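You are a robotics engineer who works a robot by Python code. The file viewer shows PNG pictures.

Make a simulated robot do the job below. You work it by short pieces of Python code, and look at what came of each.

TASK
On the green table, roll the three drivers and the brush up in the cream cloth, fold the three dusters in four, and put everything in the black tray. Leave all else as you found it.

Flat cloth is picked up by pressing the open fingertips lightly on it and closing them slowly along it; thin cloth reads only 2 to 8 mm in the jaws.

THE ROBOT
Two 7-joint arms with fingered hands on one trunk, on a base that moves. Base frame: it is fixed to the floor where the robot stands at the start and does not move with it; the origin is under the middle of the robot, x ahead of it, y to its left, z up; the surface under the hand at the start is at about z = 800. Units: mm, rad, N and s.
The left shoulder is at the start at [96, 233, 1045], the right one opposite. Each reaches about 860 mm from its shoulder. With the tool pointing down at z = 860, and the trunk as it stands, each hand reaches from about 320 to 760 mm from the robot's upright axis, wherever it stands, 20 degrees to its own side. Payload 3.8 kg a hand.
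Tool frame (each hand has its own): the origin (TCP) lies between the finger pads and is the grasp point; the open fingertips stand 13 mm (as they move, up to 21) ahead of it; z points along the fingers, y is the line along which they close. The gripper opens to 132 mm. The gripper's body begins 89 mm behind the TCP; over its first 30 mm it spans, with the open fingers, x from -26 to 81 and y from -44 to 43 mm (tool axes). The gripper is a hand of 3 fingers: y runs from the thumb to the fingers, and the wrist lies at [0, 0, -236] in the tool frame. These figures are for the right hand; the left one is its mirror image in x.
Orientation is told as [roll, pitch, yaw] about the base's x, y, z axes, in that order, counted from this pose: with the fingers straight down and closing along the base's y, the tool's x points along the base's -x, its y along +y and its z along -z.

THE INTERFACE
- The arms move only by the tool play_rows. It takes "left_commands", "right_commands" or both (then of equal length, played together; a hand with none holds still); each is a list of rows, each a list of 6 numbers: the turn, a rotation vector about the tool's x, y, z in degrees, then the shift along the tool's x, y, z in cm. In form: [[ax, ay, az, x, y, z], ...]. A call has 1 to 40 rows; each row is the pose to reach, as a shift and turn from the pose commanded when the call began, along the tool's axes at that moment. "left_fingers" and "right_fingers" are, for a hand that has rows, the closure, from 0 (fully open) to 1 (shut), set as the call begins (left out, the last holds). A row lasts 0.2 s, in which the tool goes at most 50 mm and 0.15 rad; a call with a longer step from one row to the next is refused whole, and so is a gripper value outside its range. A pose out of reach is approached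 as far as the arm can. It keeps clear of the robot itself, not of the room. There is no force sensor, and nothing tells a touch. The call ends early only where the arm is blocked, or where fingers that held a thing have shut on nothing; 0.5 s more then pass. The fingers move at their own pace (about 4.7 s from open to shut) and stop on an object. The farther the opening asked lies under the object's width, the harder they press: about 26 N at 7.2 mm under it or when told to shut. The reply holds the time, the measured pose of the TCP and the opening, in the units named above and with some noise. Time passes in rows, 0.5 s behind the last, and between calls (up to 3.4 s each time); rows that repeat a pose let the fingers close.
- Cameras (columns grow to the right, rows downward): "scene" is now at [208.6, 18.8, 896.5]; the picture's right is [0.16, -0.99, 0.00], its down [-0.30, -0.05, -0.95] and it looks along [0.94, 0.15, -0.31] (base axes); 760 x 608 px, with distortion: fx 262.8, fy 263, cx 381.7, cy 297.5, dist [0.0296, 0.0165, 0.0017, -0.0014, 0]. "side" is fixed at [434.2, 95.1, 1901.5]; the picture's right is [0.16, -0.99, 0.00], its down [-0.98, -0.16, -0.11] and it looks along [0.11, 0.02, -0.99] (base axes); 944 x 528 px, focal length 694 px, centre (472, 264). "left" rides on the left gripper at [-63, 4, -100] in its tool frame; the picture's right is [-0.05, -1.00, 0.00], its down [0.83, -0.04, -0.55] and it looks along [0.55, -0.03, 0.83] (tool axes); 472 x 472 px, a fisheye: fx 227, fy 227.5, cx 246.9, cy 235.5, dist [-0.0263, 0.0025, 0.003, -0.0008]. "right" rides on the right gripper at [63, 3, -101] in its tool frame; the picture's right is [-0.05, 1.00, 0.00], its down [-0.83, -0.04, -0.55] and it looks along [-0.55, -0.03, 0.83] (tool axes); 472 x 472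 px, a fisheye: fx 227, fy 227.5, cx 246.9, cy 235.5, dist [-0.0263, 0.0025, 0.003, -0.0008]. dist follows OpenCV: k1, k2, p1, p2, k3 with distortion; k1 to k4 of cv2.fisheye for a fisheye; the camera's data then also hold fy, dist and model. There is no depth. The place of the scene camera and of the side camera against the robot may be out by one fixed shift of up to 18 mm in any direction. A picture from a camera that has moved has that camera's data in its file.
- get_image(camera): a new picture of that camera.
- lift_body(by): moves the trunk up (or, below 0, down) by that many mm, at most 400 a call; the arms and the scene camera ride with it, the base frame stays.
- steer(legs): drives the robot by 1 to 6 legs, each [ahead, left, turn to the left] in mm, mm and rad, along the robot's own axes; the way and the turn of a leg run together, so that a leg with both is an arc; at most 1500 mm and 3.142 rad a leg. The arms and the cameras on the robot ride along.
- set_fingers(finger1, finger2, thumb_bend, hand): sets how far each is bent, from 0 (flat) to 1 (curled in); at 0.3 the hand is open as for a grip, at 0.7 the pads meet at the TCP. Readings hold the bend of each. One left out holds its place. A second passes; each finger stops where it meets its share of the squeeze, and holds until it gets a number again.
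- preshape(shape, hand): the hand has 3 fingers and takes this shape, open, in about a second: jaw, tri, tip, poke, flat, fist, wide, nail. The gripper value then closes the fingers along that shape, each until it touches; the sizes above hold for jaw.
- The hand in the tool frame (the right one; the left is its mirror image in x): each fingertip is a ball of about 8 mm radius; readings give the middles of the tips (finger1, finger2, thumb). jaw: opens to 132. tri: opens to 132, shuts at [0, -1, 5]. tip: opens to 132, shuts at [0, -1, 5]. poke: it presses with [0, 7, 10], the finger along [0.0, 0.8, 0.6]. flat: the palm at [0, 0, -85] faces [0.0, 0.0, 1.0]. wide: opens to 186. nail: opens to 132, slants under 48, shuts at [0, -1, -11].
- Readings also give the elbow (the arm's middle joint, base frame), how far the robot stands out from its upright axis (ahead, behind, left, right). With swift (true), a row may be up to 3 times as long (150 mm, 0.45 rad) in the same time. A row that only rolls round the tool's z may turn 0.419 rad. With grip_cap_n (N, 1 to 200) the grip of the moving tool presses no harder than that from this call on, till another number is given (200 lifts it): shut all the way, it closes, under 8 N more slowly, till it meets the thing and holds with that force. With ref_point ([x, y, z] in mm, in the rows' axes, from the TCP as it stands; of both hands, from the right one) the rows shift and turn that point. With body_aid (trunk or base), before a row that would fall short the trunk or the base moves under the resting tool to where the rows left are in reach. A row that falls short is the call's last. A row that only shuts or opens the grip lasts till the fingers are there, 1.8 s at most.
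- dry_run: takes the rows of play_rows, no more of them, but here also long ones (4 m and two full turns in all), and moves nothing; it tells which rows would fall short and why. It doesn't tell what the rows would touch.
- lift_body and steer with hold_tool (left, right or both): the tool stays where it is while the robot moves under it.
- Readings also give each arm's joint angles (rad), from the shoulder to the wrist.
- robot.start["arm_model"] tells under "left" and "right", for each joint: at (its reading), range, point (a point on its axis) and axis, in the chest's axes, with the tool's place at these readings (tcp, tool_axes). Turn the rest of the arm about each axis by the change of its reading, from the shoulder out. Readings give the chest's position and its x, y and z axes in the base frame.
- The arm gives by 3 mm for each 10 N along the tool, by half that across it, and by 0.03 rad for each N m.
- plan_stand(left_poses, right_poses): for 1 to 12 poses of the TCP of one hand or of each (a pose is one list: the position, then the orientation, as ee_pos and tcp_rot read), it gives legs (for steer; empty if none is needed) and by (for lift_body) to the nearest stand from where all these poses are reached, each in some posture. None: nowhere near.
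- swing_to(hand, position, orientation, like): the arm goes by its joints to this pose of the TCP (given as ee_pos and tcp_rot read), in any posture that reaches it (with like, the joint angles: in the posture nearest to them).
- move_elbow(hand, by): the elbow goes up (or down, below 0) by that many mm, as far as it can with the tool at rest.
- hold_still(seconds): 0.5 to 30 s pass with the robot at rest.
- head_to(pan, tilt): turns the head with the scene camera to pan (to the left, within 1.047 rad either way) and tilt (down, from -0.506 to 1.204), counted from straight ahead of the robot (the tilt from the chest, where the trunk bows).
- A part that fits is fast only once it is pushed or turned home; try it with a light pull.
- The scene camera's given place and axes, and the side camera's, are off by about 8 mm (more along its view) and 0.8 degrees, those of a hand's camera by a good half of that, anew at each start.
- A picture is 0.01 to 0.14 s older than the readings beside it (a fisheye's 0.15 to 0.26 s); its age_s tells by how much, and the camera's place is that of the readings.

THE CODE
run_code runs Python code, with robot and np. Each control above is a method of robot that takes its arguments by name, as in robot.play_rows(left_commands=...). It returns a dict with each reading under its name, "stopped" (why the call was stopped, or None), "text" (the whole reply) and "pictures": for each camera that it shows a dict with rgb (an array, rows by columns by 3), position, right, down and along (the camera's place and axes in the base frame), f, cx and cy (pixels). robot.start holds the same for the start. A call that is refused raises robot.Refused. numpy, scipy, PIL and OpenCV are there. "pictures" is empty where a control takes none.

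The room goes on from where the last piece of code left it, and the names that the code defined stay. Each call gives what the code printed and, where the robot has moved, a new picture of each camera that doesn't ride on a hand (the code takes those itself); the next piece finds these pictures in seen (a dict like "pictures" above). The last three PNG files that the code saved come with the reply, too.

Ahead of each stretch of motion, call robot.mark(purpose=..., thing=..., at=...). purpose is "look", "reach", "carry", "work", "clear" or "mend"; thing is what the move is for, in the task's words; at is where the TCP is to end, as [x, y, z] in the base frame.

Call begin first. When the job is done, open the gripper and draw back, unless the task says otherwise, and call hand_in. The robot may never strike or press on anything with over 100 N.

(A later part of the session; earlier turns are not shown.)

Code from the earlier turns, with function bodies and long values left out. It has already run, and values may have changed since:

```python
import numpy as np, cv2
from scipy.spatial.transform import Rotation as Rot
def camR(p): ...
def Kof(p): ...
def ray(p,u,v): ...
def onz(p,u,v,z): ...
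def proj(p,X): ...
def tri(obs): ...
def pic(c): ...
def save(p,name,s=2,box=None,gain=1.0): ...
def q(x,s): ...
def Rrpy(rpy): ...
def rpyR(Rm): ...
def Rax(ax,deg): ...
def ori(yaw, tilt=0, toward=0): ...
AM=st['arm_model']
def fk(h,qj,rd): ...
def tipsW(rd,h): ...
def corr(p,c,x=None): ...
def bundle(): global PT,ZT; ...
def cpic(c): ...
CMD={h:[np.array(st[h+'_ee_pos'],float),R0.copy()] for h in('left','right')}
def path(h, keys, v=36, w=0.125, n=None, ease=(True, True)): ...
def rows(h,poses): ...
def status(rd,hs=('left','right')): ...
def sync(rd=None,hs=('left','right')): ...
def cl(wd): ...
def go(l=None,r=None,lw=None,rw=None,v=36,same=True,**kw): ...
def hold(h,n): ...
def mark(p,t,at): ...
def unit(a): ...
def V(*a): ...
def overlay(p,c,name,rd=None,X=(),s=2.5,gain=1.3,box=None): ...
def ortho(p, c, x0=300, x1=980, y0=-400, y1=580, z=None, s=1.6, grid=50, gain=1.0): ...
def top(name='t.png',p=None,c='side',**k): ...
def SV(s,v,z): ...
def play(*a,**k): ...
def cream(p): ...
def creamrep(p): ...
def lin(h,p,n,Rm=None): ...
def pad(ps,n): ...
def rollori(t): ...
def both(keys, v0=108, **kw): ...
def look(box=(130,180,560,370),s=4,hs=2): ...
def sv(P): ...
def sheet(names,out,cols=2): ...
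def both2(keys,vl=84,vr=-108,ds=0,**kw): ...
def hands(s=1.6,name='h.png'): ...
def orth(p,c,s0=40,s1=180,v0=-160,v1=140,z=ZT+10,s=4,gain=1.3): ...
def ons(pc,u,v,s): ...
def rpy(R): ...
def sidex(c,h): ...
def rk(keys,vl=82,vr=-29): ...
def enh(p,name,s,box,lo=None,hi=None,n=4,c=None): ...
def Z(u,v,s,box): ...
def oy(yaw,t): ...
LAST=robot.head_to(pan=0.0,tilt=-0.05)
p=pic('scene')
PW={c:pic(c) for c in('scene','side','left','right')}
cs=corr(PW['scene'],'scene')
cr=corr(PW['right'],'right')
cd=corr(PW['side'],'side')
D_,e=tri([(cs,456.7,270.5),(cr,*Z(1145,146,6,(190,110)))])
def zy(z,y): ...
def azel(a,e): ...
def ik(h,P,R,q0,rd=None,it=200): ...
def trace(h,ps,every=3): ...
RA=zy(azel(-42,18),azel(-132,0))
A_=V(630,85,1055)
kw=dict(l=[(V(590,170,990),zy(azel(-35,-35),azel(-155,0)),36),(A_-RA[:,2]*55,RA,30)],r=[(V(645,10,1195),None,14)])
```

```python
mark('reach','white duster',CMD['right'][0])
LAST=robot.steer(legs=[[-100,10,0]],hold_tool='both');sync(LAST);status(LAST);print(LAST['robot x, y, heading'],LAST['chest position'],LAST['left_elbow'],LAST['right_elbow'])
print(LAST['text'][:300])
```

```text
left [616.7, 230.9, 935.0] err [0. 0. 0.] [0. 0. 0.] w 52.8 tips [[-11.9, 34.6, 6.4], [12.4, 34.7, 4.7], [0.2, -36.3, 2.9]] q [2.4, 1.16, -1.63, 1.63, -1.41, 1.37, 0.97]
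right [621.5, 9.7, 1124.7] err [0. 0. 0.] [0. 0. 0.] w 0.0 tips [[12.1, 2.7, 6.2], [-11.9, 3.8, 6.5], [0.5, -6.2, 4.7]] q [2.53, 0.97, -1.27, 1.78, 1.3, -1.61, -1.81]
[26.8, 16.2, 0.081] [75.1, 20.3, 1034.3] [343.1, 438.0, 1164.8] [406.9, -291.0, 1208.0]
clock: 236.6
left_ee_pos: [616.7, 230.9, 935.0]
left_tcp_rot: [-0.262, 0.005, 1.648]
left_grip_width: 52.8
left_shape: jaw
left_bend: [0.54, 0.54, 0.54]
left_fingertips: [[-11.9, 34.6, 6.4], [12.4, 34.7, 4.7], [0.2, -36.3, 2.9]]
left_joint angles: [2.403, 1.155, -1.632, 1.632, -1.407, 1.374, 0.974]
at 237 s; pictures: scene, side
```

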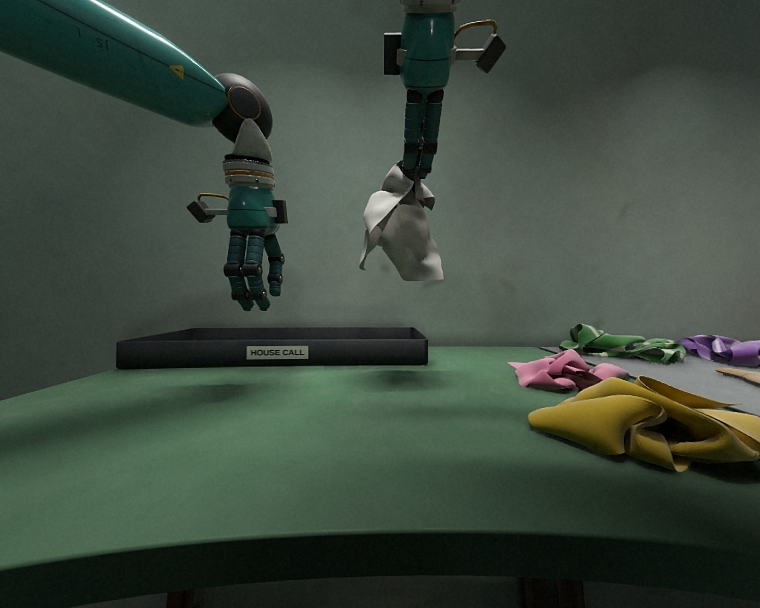

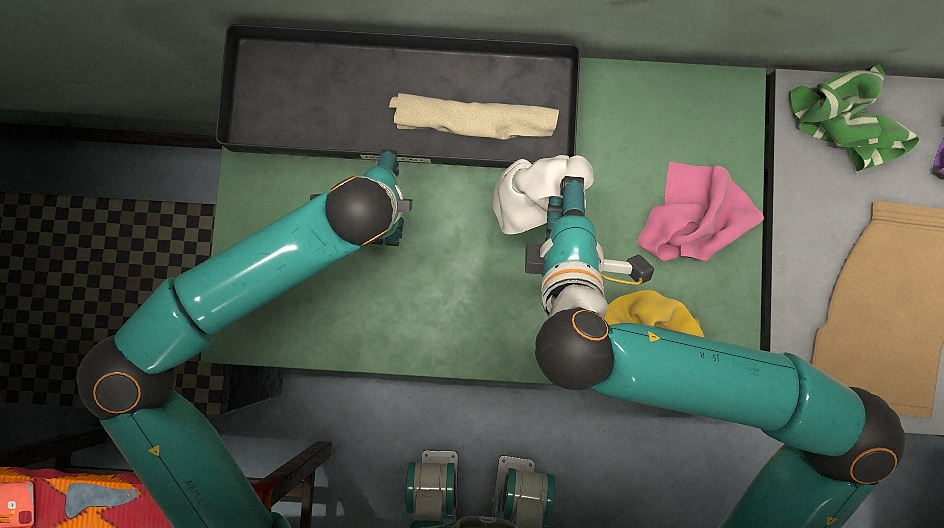

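```python
def slerpkeys(h,P,R,via=None):
    return [(P,R,36)]
def tryp(h,keys):
    ps=path(h,keys);k=max(1,int(np.ceil(len(ps)/40)))
    o=robot.dry_run(**{h+'_commands':rows(h,ps[::-1][::k][::-1])});t=o['text'].split('\n')[0]
    qj=LAST[h+'_joint angles']
    for P,R in ps: qj,e,pts=ik(h,P,R,qj)
    return len(ps),t[:170],np.round(qj,2).tolist(),round(e,3)
A_=V(608,85,1030)
for az in (-30,-45,-60):
  for el in (-15,0,15):
    for sg in (-1,1):
        R=zy(azel(az,el),azel(az+sg*90,0))
        print(az,el,sg,tryp('left',[(A_-R[:,2]*55,R,36),(A_,R,14)]))
```

```text
-30 -15 -1 (19, 'every row is in reach', [2.06, 1.28, -1.29, 2.27, -2.65, 0.87, 2.98], np.float64(0.0))
-30 -15 1 (26, 'every row is in reach', [2.44, 1.29, -1.75, 2.27, -2.79, 0.77, 0.15], np.float64(0.0))
-30 0 -1 (21, 'every row is in reach', [1.21, 0.74, -0.4, 2.29, -2.86, 0.99, 2.28], np.float64(0.0))
-30 0 1 (27, 'left hand would fall short: row 17, 18 (row 17: joint 4, 5 at its end (1 is at the shoulder); short by 9.0 mm and 0.122 rad; another posture of the arm reaches the last p', [1.21, 0.74, -0.4, 2.29, -2.86, 0.99, -0.86], np.float64(0.0))
-30 15 -1 (23, 'every row is in reach', [0.95, 0.28, -0.17, 2.22, -2.86, 0.69, 1.72], np.float64(0.0))
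-30 15 1 (28, 'left hand would fall short: row 14, 15, 16, 17, 18, 19, 20, 21, 22, 23, 24, 25, 26, 27, 28 (row 14: joint 1, 3, 5 at its end (1 is at the shoulder); short by 5.0 mm and 0', [2.97, 0.16, -2.57, 2.33, -2.86, 1.75, 1.89], np.float64(0.501))
-45 -15 -1 (18, 'every row is in reach', [2.02, 1.38, -1.29, 2.15, -2.4, 0.43, 2.64], np.float64(0.0))
-45 -15 1 (28, 'every row is in reach', [2.32, 1.4, -1.67, 2.16, -2.69, 0.33, -0.13], np.float64(0.0))
-45 0 -1 (20, 'every row is in reach', [1.43, 1.2, -0.74, 2.18, -2.77, 0.43, 2.65], np.float64(0.0))
-45 0 1 (28, 'every row is in reach', [1.47, 1.23, -0.8, 2.18, -2.84, 0.42, -0.4], np.float64(0.0))
-45 15 -1 (22, 'every row is in reach', [1.82, 1.3, -1.45, 2.14, -0.98, -0.66, 0.89], np.float64(0.0))
-45 15 1 (29, 'left hand would fall short: row 13, 14, 15, 16, 17, 18, 19, 20, 21, 22, 23, 24, 25, 26, 27, 28, 29 (row 13: joint 5 at its end (1 is at the shoulder); short by 4.0 mm and', [0.98, 0.49, -0.14, 2.11, -2.25, 0.54, -1.69], np.float64(0.0))
-60 -15 -1 (17, 'every row is in reach', [2.11, 1.4, -1.45, 1.97, -0.86, 0.2, 1.04], np.float64(0.0))
-60 -15 1 (30, 'every row is in reach', [2.72, 1.29, -2.27, 1.95, -2.01, -0.28, -0.78], np.float64(0.0))
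-60 0 -1 (20, 'every row is in reach', [1.63, 1.32, -1.01, 1.99, -0.22, 0.08, 0.21], np.float64(0.0))
-60 0 1 (30, 'every row is in reach', [1.68, 1.34, -1.09, 1.99, -2.86, -0.08, -0.27], np.float64(0.0))
-60 15 -1 (22, 'every row is in reach', [1.24, 1.07, -0.62, 1.93, 0.01, 0.15, -0.29], np.float64(0.0))
-60 15 1 (30, 'every row is in reach', [1.27, 1.09, -0.67, 1.94, -2.86, -0.15, -0.54], np.float64(0.0))
at 237 s; pictures: scene, side
```

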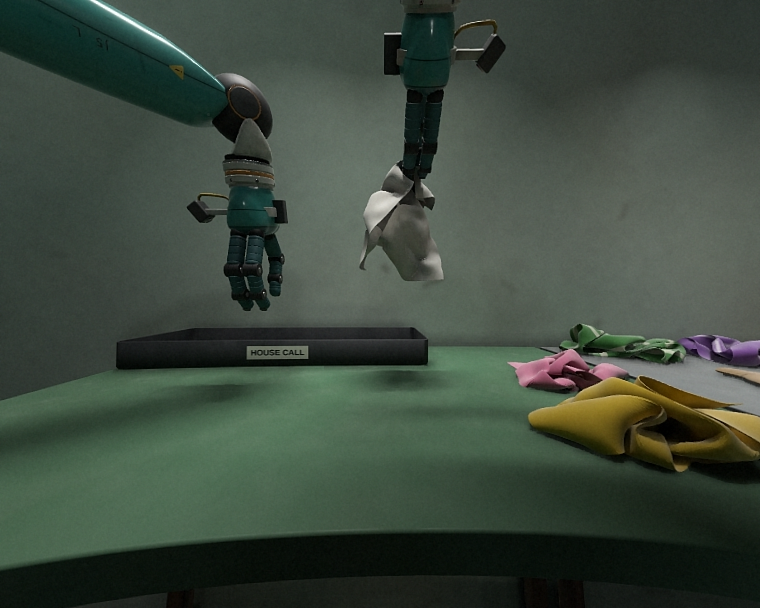

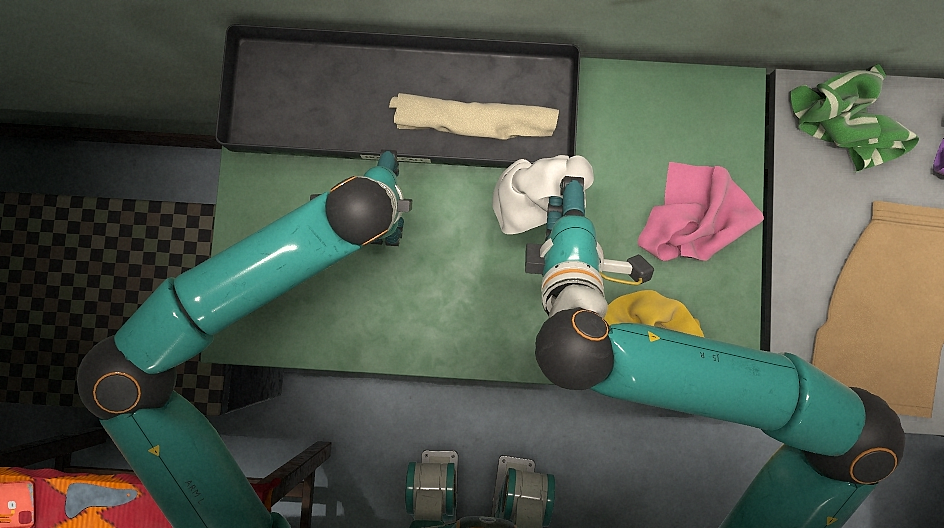

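```python
RA=zy(azel(-42,3),azel(-132,0));A_=V(606,84,990)
mark('reach','white duster',A_)
kw=dict(l=[(V(575,165,965),zy(azel(-36,-35),azel(-150,0)),36),(A_-RA[:,2]*55,RA,30)])
trace('left',path('left',kw['l']),4)
o=go(**kw,dry=True)
if 'every row' in o['text']: go(**kw,lw=40);print(LAST['left_elbow'])
overlay(pic('left'),'left','l.png',rd=LAST,s=2.5,gain=1.2,X=[A_]);overlay(pic('scene'),'scene','c.png',rd=LAST,s=5,gain=1.3,box=(250,150,470,340))
```

```text
3 [2.37, 1.32, -1.58, 1.86, -1.45, 1.14, 1.32] 0.0 elbow [ 310.  478. 1159.] wrist [ 507.  252. 1158.]
7 [2.29, 1.5, -1.55, 2.18, -1.78, 0.77, 1.93] 0.0 elbow [ 267.  518. 1143.] wrist [ 436.  272. 1121.]
11 [1.91, 1.58, -1.35, 2.34, -2.62, 0.45, 2.72] 0.0 elbow [ 246.  543. 1096.] wrist [ 398.  289. 1050.]
15 [0.99, 1.12, -0.44, 2.33, -2.86, 0.45, 2.5] 0.0 elbow [236. 522. 892.] wrist [390. 279. 975.]
every row is in reach
left fingertips at the last pose, as now bent (base frame): [[547.0, 91.0, 975.0], [545.0, 92.0, 999.0], [592.0, 145.0, 987.0]]
left [564.7, 121.6, 987.1] err [-0.5  0.8 -0. ] [ 0.2  0.1 -0.1] w 39.8 tips [[-11.7, 28.3, 4.5], [11.7, 28.4, 5.1], [-0.1, -29.7, 4.8]] q [0.99, 1.12, -0.43, 2.33, -2.85, 0.44, 2.49]
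[235.2, 521.9, 893.1]
at 241 s; pictures: scene, side, l.png, c.png
```

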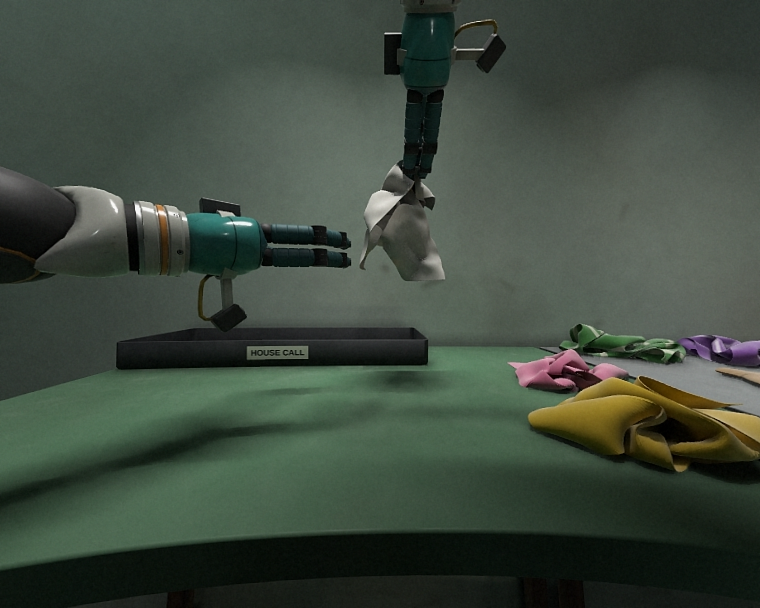

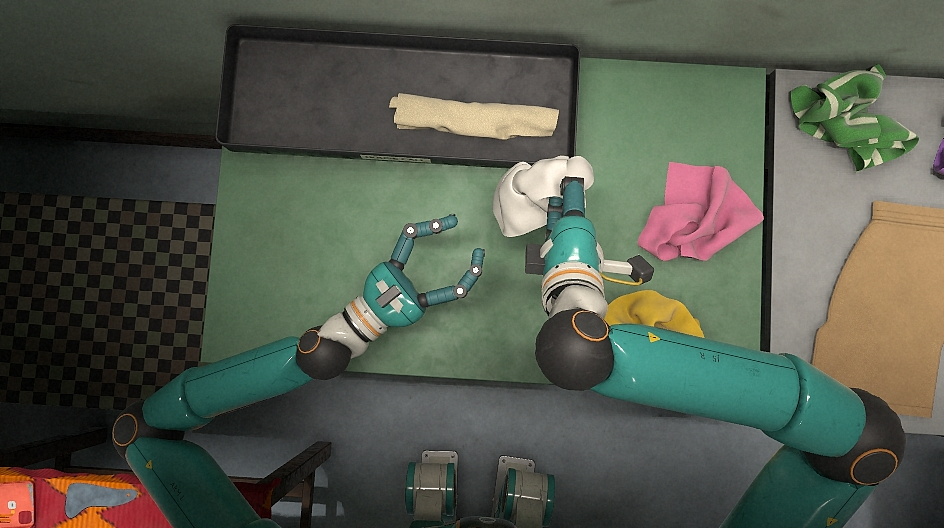

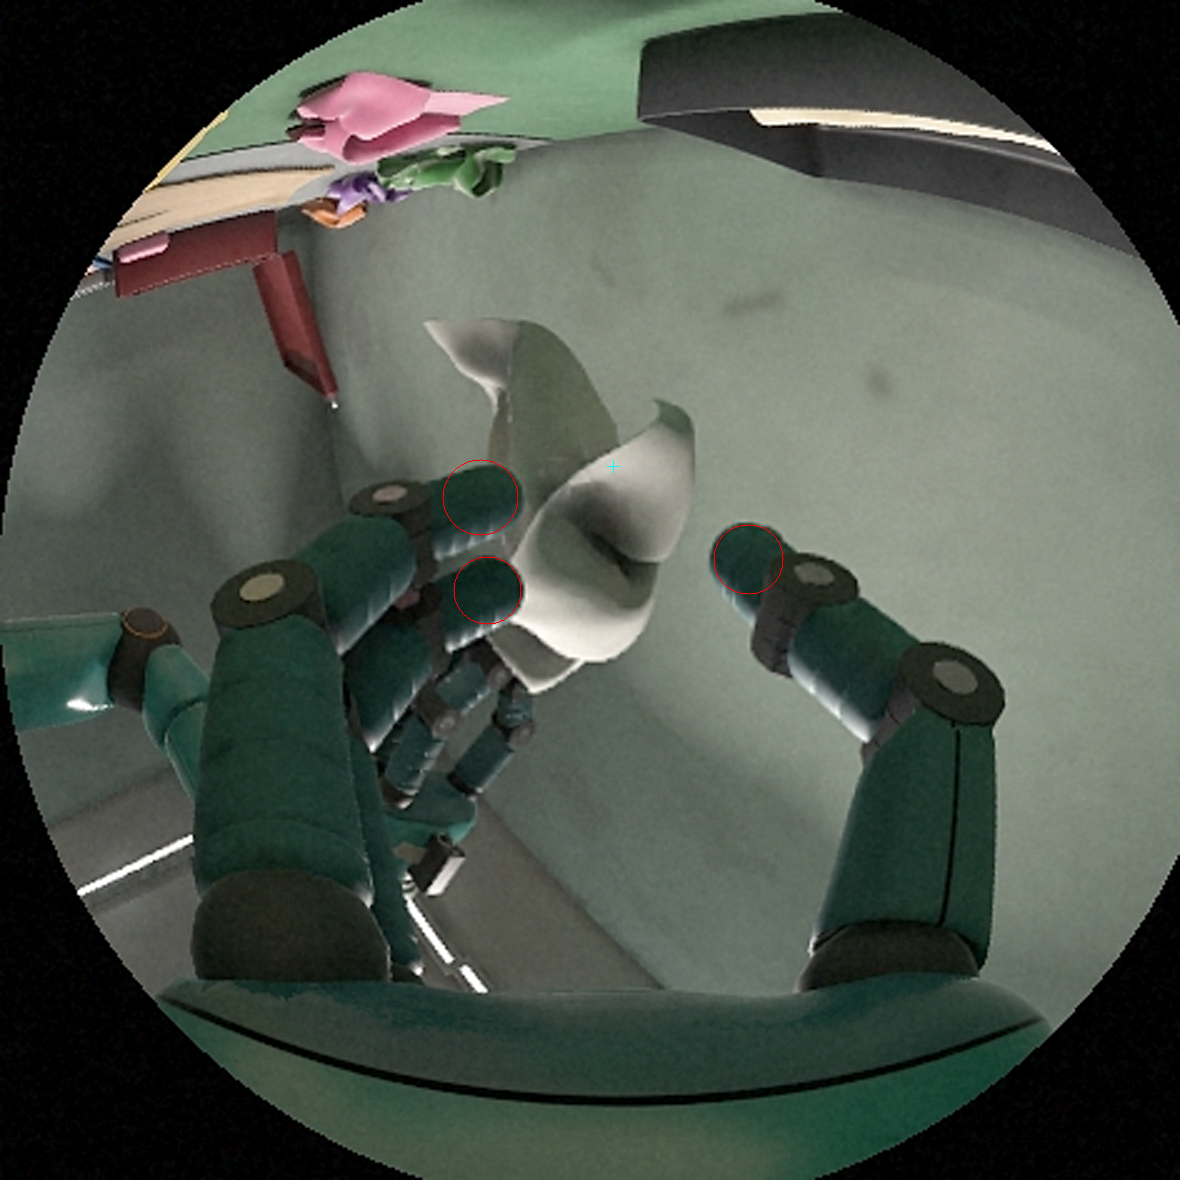

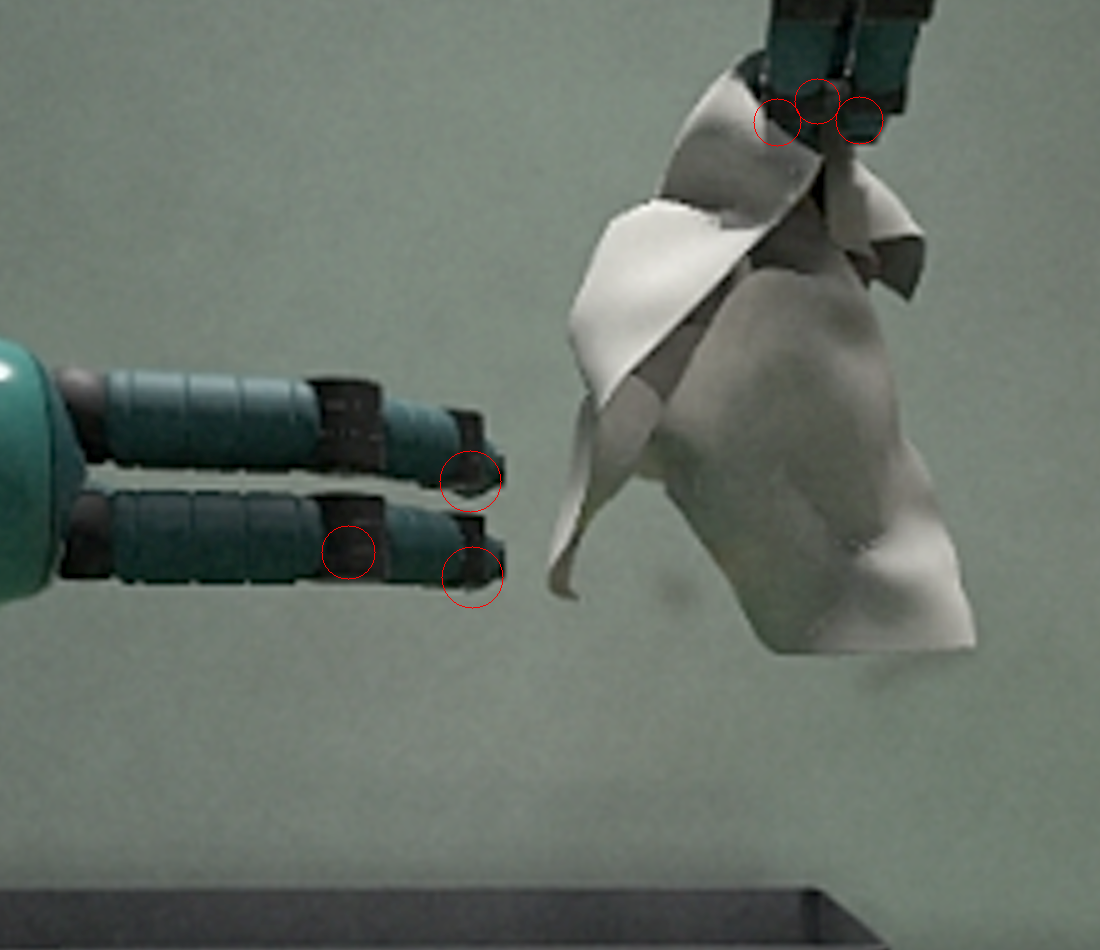

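```python
cl_=cpic('left');cs=cpic('scene')
def T2(a,b,sa=2.5,ba=(0,0),sb=5,bb=(250,150),off=(-3,14)): 
    X,e=tri([(cl_,*Z(*a,sa,ba)),(cs,*Z(b[0]+off[0],b[1]+off[1],sb,bb))]);return X,np.round(e,1)
for nm,a,b in [('tip',(655,400),(578,598)),('D',(425,322),(975,646)),('near edge',(640,432),(560,570)),('near edge2',(590,462),(587,520)),('far edge',(695,440),(575,560)),('far2',(690,500),(605,505)),('valley',(515,620),(603,410))]:
    X,e=T2(a,b);print(nm,X,e,'tool',RA.T@(X-CMD['left'][0]))
```

```text
tip [625.8  82.1 973.7] [0.2 0.2] tool [-17.1 -11.8  70.2]
D [613.2 -34.4 959.6] [1. 1.] tool [-34.8  83.2 137.9]
near edge [615.   85.9 980.9] [0.3 0.3] tool [-9.4 -7.4 59.9]
near edge2 [604.8  76.  992.7] [1.7 1.7] tool [ 2.5  6.8 59.6]
far edge [644.3  86.2 988.8] [1.2 1.2] tool [ -2.6 -27.3  81.9]
far2 [ 652.6   80.2 1011.8] [6.1 6.1] tool [ 19.8 -28.4  93.3]
valley [ 573.1   73.6 1025.2] [8.4 8.4] tool [36.  29.7 39.4]
at 241 s; pictures: none, as the robot has not moved
```

```python
P0=CMD['left'][0].copy();G=P0+RA@V(-2,-8,67)
mark('reach','white duster',G)
go(l=[(P0+RA@V(-2,-7,35),RA,18),(G,RA,12)],lw=48,quiet=True)
overlay(pic('left'),'left','a.png',s=3,gain=1.2,box=(130,80,370,320))
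play(l=hold('left',1),lw=0,grip_cap_n=20);print(LAST['left_elbow'])
overlay(pic('left'),'left','b.png',s=3,gain=1.2,box=(130,80,370,320));sheet(['a.png','b.png'],'h.png');overlay(pic('scene'),'scene','c.png',s=5,gain=1.3,box=(270,150,470,320))
```

```text
left [619.7, 81.6, 988.3] err [-0.6 -0.3 -0.3] [ 0.2  0.1 -0.2] w 0.0 tips [[-12.6, 8.6, 6.5], [12.5, 4.9, 6.8], [0.1, -4.0, 5.2]] q [1.12, 0.85, -0.44, 2.12, -2.64, 0.52, 2.12]
[284.1, 458.1, 850.1]
at 247 s; pictures: scene, side, h.png, c.png
```

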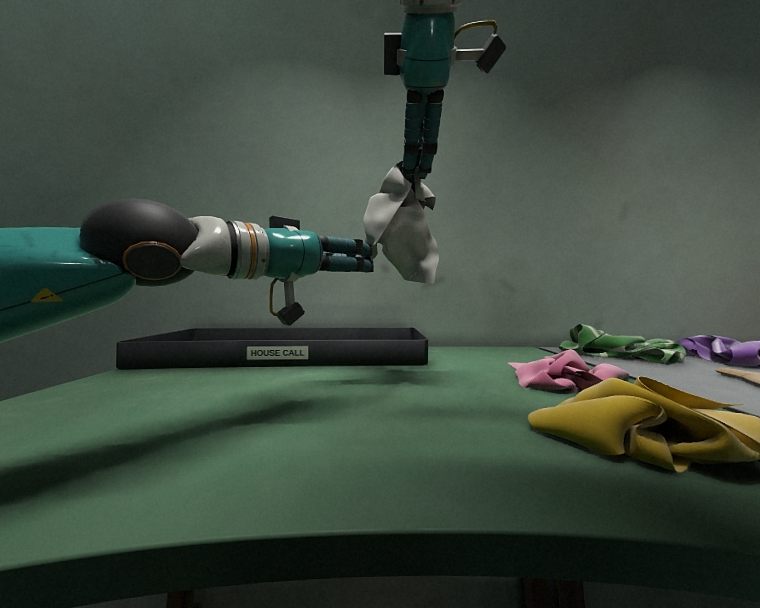

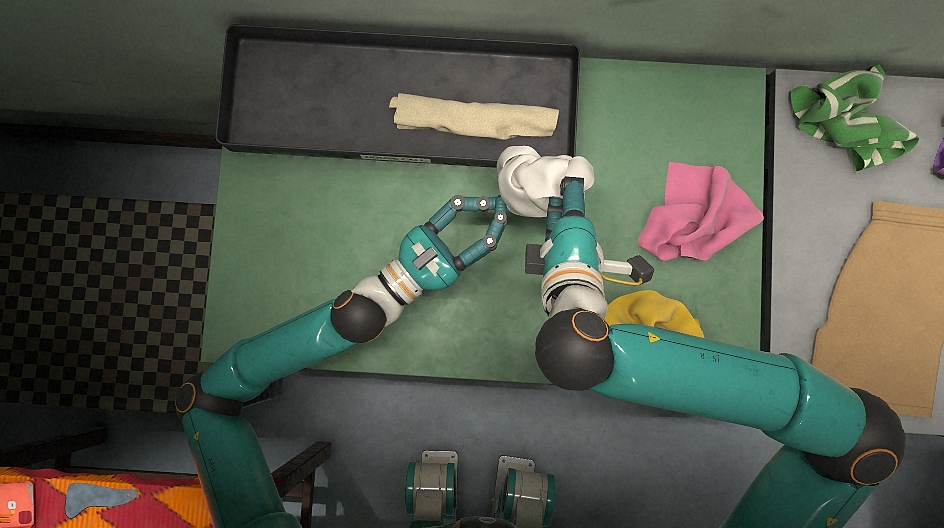

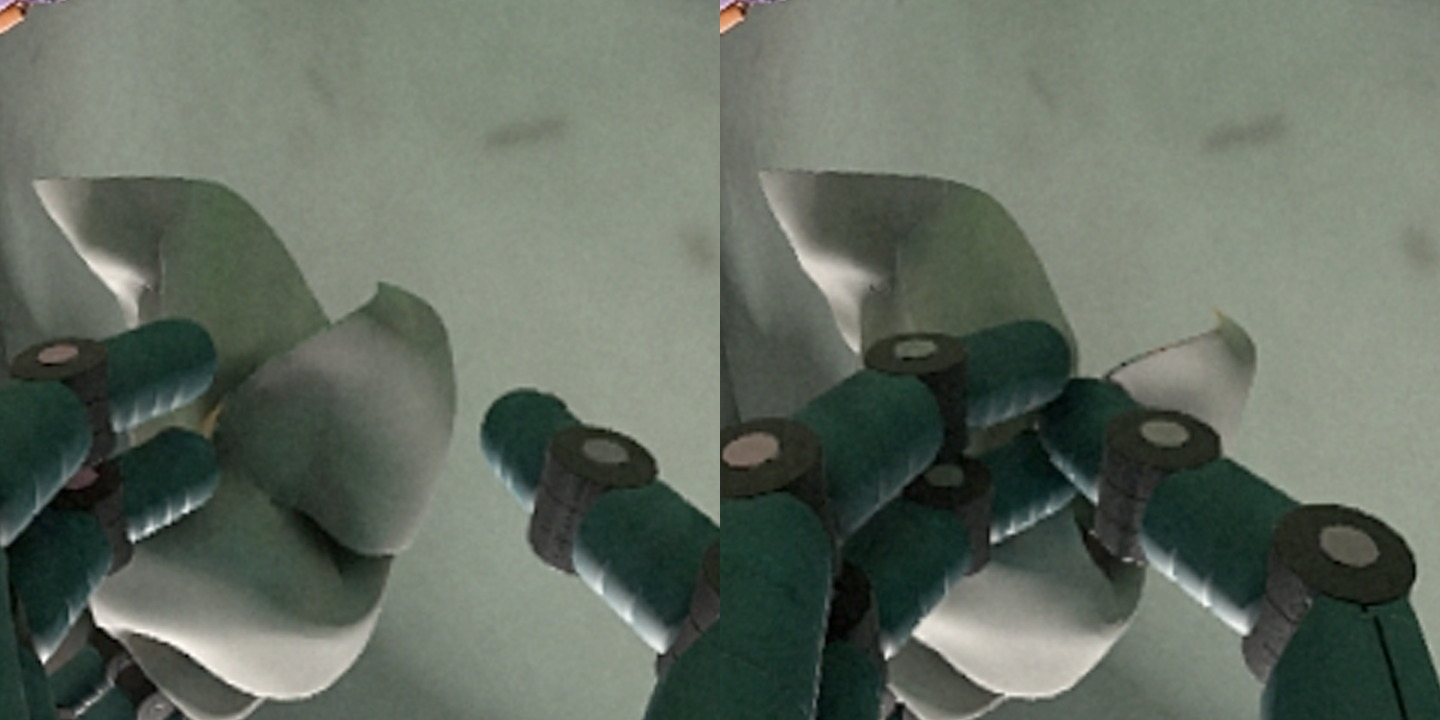

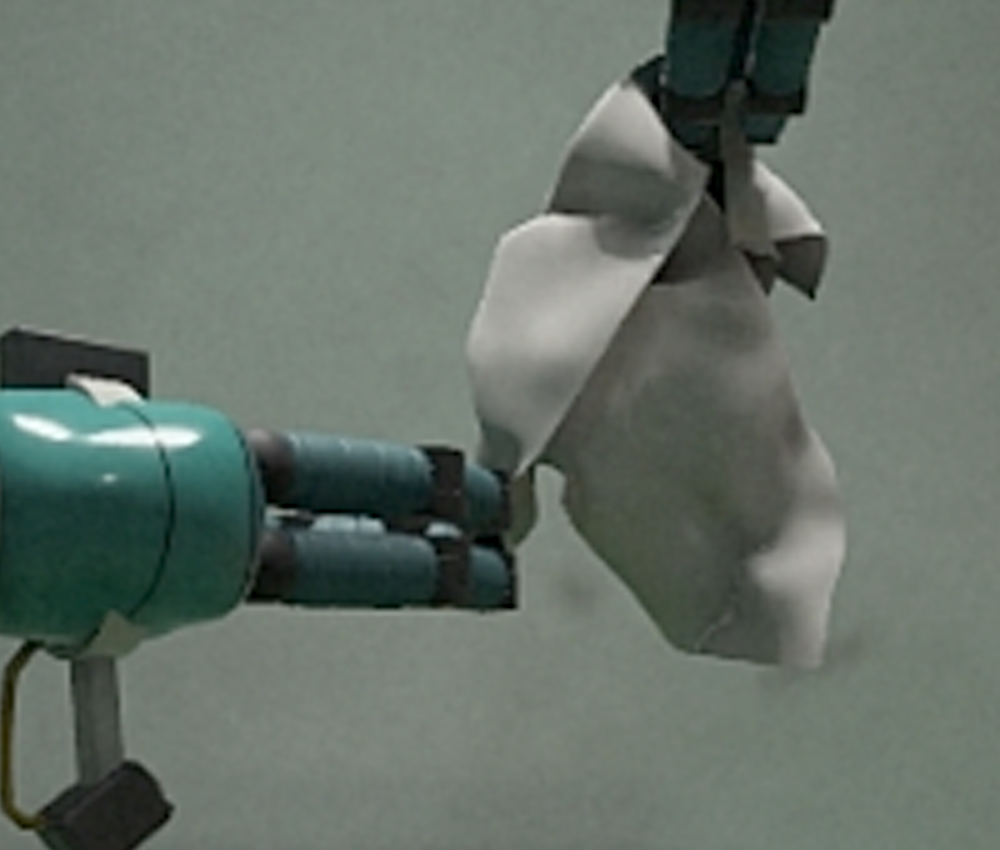

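```python
def jtrace(h,q0,q1,n=8):
    for t in np.linspace(0,1,n+1):
        p,R,pts,_=fk(h,np.array(q0)*(1-t)+np.array(q1)*t,LAST);print(round(t,2),np.round(p),'z',np.round(R[:,2],2).tolist(),'elbow',np.round(pts[3]),'wrist',np.round(pts[5]))
A_=V(626,84,988)
Pb=P0-RA[:,2]*15
qb,e,_=ik('left',Pb,RA,LAST['left_joint angles']);print(np.round(qb,2).tolist(),e)
for az,el in [(-8,15),(-15,20)]:
    R=zy(azel(az,el),azel(az-90,0));P=A_-R[:,2]*70
    q1,e,pts=ik('left',P,R,[1.7,1.3,-1.2,2.2,-.3,-1.0,0]);print(az,el,np.round(q1,2).tolist(),round(e,4),pts[3],pts[5])
    jtrace('left',qb,q1)
```

```text
[0.87, 1.01, -0.27, 2.35, -2.61, 0.49, 2.18] 1.382903373749203e-05
-8 15 [1.51, 0.86, -1.32, 2.35, -0.72, -1.59, -0.03] 0.0 [354.9 423.5 914.9] [333.  125.2 908.7]
0.0 [554. 131. 986.] z [0.74, -0.67, 0.05] elbow [216. 510. 855.] wrist [379. 289. 974.]
0.12 [ 500.   64. 1015.] z [0.51, -0.84, 0.2] elbow [236. 500. 856.] wrist [380. 262. 967.]
0.25 [ 453.   32. 1053.] z [0.32, -0.86, 0.4] elbow [255. 489. 860.] wrist [379. 236. 959.]
0.38 [ 430.   27. 1090.] z [0.23, -0.78, 0.58] elbow [274. 479. 865.] wrist [375. 211. 952.]
0.5 [ 435.   37. 1114.] z [0.28, -0.64, 0.72] elbow [292. 468. 872.] wrist [369. 188. 945.]
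0.62 [ 463.   51. 1115.] z [0.43, -0.5, 0.75] elbow [309. 457. 880.] wrist [362. 168. 937.]
0.75 [ 502.   62. 1089.] z [0.63, -0.37, 0.68] elbow [326. 446. 890.] wrist [353. 150. 928.]
0.88 [ 538.   74. 1037.] z [0.83, -0.26, 0.5] elbow [341. 435. 902.] wrist [343. 136. 919.]
1.0 [559.  93. 970.] z [0.96, -0.13, 0.26] elbow [355. 423. 915.] wrist [333. 125. 909.]
-15 20 [1.42, 0.96, -1.29, 2.31, -0.88, -1.36, 0.12] 0.0 [328.3 455.9 909.7] [348.  158.5 883.2]
0.0 [554. 131. 986.] z [0.74, -0.67, 0.05] elbow [216. 510. 855.] wrist [379. 289. 974.]
0.12 [ 507.   70. 1003.] z [0.54, -0.83, 0.16] elbow [232. 503. 858.] wrist [381. 266. 964.]
0.25 [ 467.   37. 1029.] z [0.36, -0.88, 0.32] elbow [248. 496. 862.] wrist [380. 244. 954.]
0.38 [ 444.   27. 1056.] z [0.28, -0.83, 0.48] elbow [263. 489. 868.] wrist [378. 224. 943.]
0.5 [ 444.   31. 1076.] z [0.29, -0.74, 0.61] elbow [278. 482. 874.] wrist [374. 205. 932.]
0.62 [ 465.   43. 1079.] z [0.41, -0.62, 0.67] elbow [291. 476. 882.] wrist [369. 189. 920.]
0.75 [ 499.   58. 1061.] z [0.58, -0.5, 0.65] elbow [305. 469. 890.] wrist [363. 176. 908.]
0.88 [ 535.   76. 1021.] z [0.76, -0.38, 0.53] elbow [317. 462. 899.] wrist [355. 166. 896.]
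1.0 [562. 101. 964.] z [0.91, -0.24, 0.34] elbow [328. 456. 910.] wrist [348. 159. 883.]
at 247 s; pictures: none, as the robot has not moved
```

```python
RB=zy(azel(-72,-3),azel(-162,0))
Pr=CMD['right'][0].copy()
kl=[(G-RA[:,2]*45+V(0,0,2),RA,14),(V(575,165,995),zy(azel(-58,-6),azel(-148,0)),14),(V(580,175,990),RB,8)]
kr=[(Pr+V(0,0,2),ori(85,47,8),8),(Pr+V(-5,-5,5),ori(15,40,35),36),(V(612,0,1128),ori(-65,34,55),36)]
pl_=path('left',kl);pr_=hold('right',4)+path('right',kr)
trace('left',pl_,3);trace('right',pr_,4);o=play(pl_,pr_,dry=True)
```

```text
2 [1.01, 0.93, -0.36, 2.24, -2.62, 0.51, 2.15] 0.0 elbow [253. 484. 851.] wrist [414. 266. 976.]
5 [1.15, 1.4, -0.57, 2.19, -2.16, 0.16, 2.05] 0.0 elbow [229. 553. 982.] wrist [ 426.  329. 1006.]
8 [2.04, 1.58, -1.7, 1.91, -2.6, -0.56, 2.62] 0.0 elbow [ 247.  541. 1104.] wrist [ 487.  390. 1009.]
9 [2.04, 1.53, -1.72, 1.81, -2.64, -0.7, 2.65] 0.0 elbow [ 259.  535. 1100.] wrist [ 507.  399. 1002.]
3 [2.53, 0.97, -1.27, 1.78, 1.3, -1.61, -1.8] 0.0 elbow [ 407. -291. 1208.] wrist [ 447.   -4. 1283.]
7 [2.48, 1.01, -1.19, 1.76, 1.35, -1.57, -1.47] 0.0 elbow [ 409. -305. 1197.] wrist [ 456.  -26. 1293.]
11 [2.43, 1.04, -1.12, 1.73, 1.43, -1.53, -1.15] 0.0 elbow [ 410. -317. 1186.] wrist [ 470.  -49. 1303.]
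15 [2.38, 1.07, -1.06, 1.69, 1.52, -1.49, -0.82] 0.0 elbow [ 410. -328. 1176.] wrist [ 485.  -71. 1309.]
19 [2.36, 1.09, -1.03, 1.67, 1.58, -1.47, -0.46] 0.0 elbow [ 410. -334. 1171.] wrist [ 494.  -85. 1312.]
23 [2.36, 1.08, -1.02, 1.61, 1.65, -1.49, -0.03] 0.0 elbow [ 411. -332. 1170.] wrist [ 507.  -90. 1318.]
27 [2.36, 1.07, -1.02, 1.54, 1.73, -1.51, 0.39] 0.0 elbow [ 412. -329. 1170.] wrist [ 524.  -98. 1324.]
31 [2.35, 1.07, -1.02, 1.5, 1.8, -1.51, 0.67] 0.0 elbow [ 413. -331. 1168.] wrist [ 535. -107. 1324.]
32 [2.35, 1.07, -1.02, 1.5, 1.8, -1.51, 0.71] 0.0 elbow [ 412. -331. 1168.] wrist [ 536. -108. 1324.]
every row is in reach
left fingertips at the last pose, as now bent (base frame): [[578.0, 170.0, 978.0], [580.0, 168.0, 1002.0], [581.0, 171.0, 990.0]]
right fingertips at the last pose, as now bent (base frame): [[609.0, 13.0, 1128.0], [623.0, -6.0, 1121.0], [608.0, 0.0, 1121.0]]
at 249 s; pictures: scene, side
```

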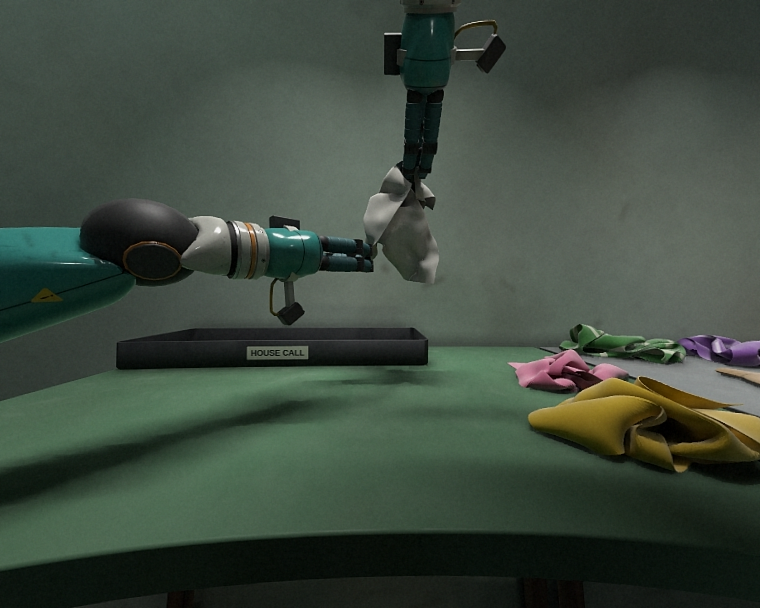

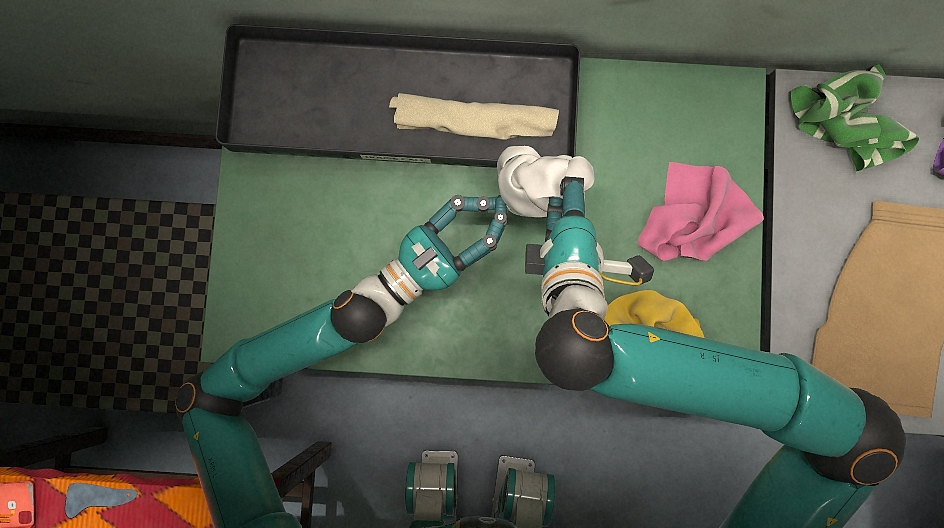

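```python
RB=zy(azel(-72,-6),azel(-162,0))
kl=[(G-RA[:,2]*40+V(0,0,0),zy(azel(-44,-4),azel(-134,0)),14),(V(578,150,988),zy(azel(-58,-20),azel(-148,0)),14),(V(582,170,985),zy(azel(-72,-14),azel(-162,0)),8),(V(584,168,985),RB,8)]
pl_=path('left',kl);trace('left',pl_,1)
```

```text
0 [1.11, 0.89, -0.43, 2.16, -2.61, 0.53, 2.13] 0.0 elbow [279. 468. 857.] wrist [438. 247. 982.]
1 [1.1, 0.96, -0.42, 2.2, -2.55, 0.55, 2.14] 0.0 elbow [272. 485. 871.] wrist [428. 258. 991.]
2 [1.11, 1.05, -0.42, 2.23, -2.46, 0.56, 2.14] 0.0 elbow [266. 503. 893.] wrist [ 421.  271. 1002.]
3 [1.16, 1.18, -0.46, 2.22, -2.29, 0.53, 2.11] 0.0 elbow [262. 523. 931.] wrist [ 423.  286. 1019.]
4 [1.29, 1.35, -0.58, 2.18, -1.97, 0.46, 1.93] 0.0 elbow [256. 540. 988.] wrist [ 433.  305. 1043.]
5 [1.4, 1.43, -0.67, 2.12, -1.53, 0.46, 1.57] 0.0 elbow [ 252.  546. 1020.] wrist [ 448.  324. 1063.]
6 [1.37, 1.42, -0.61, 2.04, -1.25, 0.55, 1.26] 0.0 elbow [ 251.  546. 1015.] wrist [ 463.  342. 1069.]
7 [1.29, 1.35, -0.51, 1.93, -1.03, 0.68, 0.96] 0.0 elbow [255. 542. 991.] wrist [ 485.  365. 1062.]
8 [1.24, 1.28, -0.43, 1.82, -0.9, 0.81, 0.76] 0.0 elbow [261. 534. 968.] wrist [ 506.  383. 1050.]
9 [1.19, 1.23, -0.38, 1.79, -0.84, 0.82, 0.67] 0.0 elbow [261. 530. 950.] wrist [ 511.  390. 1034.]
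10 [1.12, 1.16, -0.32, 1.78, -0.79, 0.79, 0.58] 0.0 elbow [257. 524. 925.] wrist [ 511.  392. 1010.]
at 249 s; pictures: none, as the robot has not moved
```

```python
mark('mend','white duster',V(584,168,985))
play(pl_,pr_,lw=56);print(LAST['left_elbow'])
overlay(pic('left'),'left','l.png',s=2.5,gain=1.2);overlay(pic('scene'),'scene','c.png',s=5,gain=1.3,box=(270,130,500,340))
```

```text
left [583.7, 168.4, 985.2] err [-0.3  0.4  0.2] [ 0.2 -0.1 -0.2] w 55.6 tips [[-12.3, 35.8, 4.9], [12.7, 35.5, 4.4], [-0.1, -37.0, 4.2]] q [1.1, 1.1, -0.25, 1.78, -0.89, 0.85, 0.64]
right [611.6, -0.2, 1128.3] err [-0.4 -0.2  0.3] [-0.1  0.2  0. ] w 0.0 tips [[12.2, -1.6, 3.6], [-11.9, 3.8, 6.5], [-0.2, -4.9, 4.1]] q [2.34, 1.07, -1.0, 1.49, 1.79, -1.52, 0.71]
[258.8, 514.9, 908.0]
at 259 s; pictures: scene, side, l.png, c.png
```

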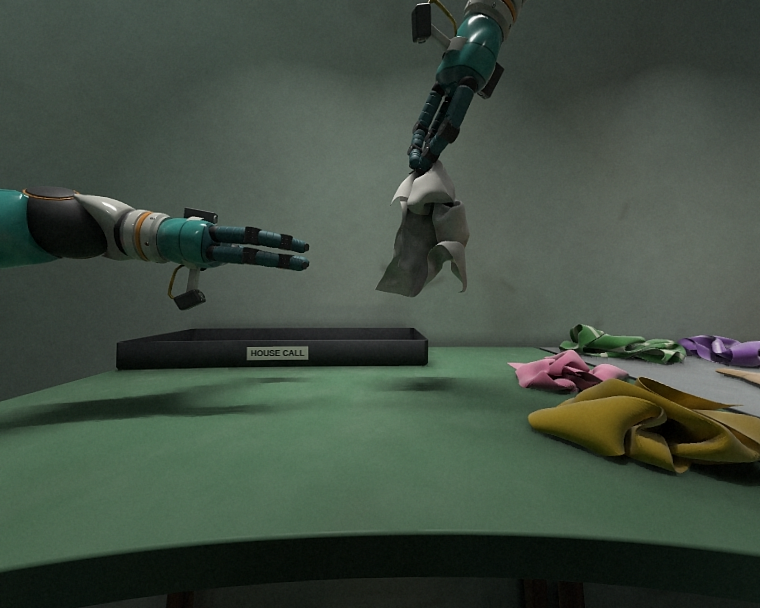

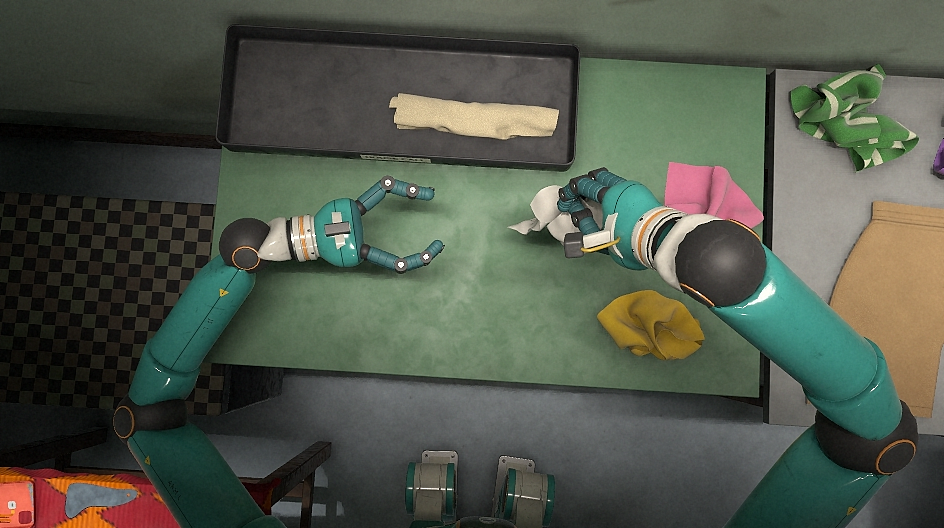

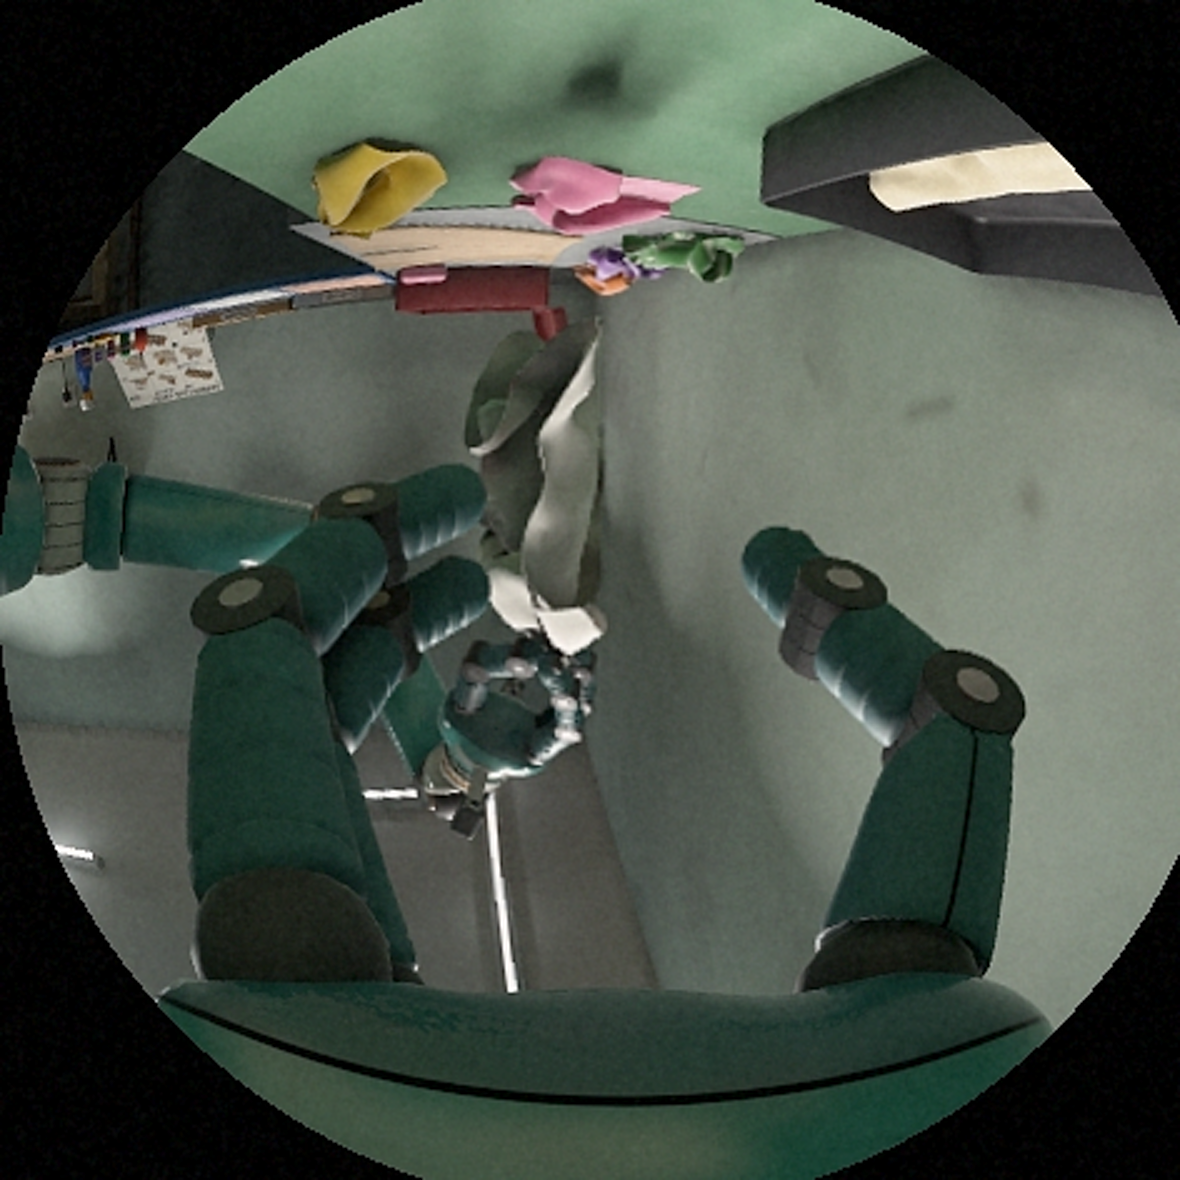

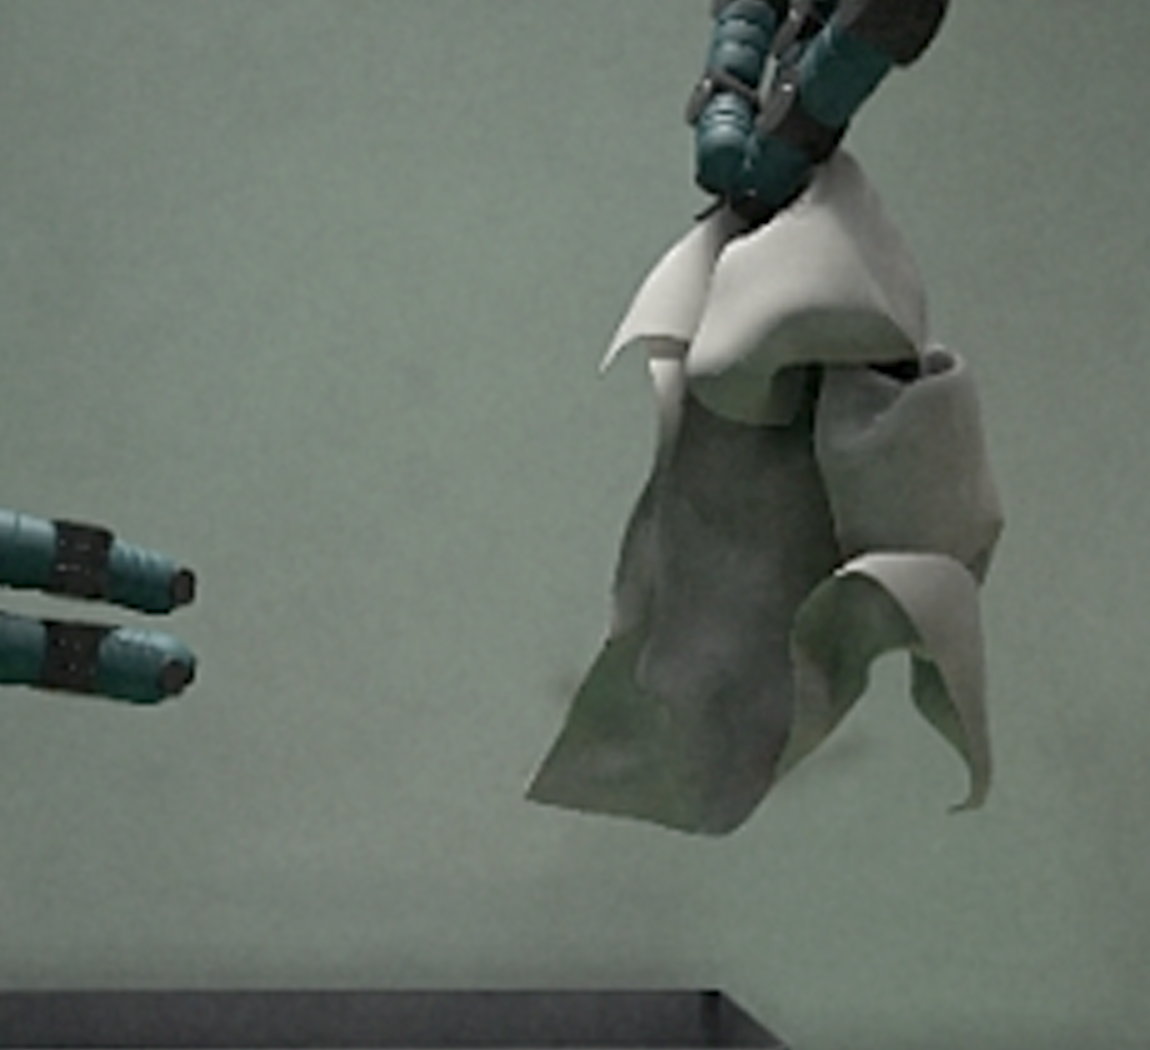

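```python
cl_=cpic('left');cs=cpic('scene');cd=cpic('side')
for nm,a,b in [('tip',(600,330),(525,798)),('up',(545,430),(608,640)),('bottom',(540,338),(720,835))]:
    X,e=T2(a,b,bb=(270,130));print(nm,X,e,'tool',RB.T@(X-CMD['left'][0]))
print(tri([(cd,508,228),(cs,*Z(522,812,5,(270,130)))]))
enh(pic('side'),'s.png',10,(495,175,585,255),c='side');enh(pic('left'),'l.png',9,(175,115,265,215),c='left')
```

```text
tip [609.5  66.  942.3] [1.8 1.8] tool [-31.5   7.2 108.8]
up [595.1  41.2 985.8] [2. 2.] tool [ 13.7  28.6 123.3]
bottom [597.8  10.6 939.9] [6.2 6.2] tool [-28.7  35.5 157.9]
(array([597.3,  64.5, 943.9]), [0.27888185098420726, 0.27888185098417617])
at 259 s; pictures: s.png, l.png
```

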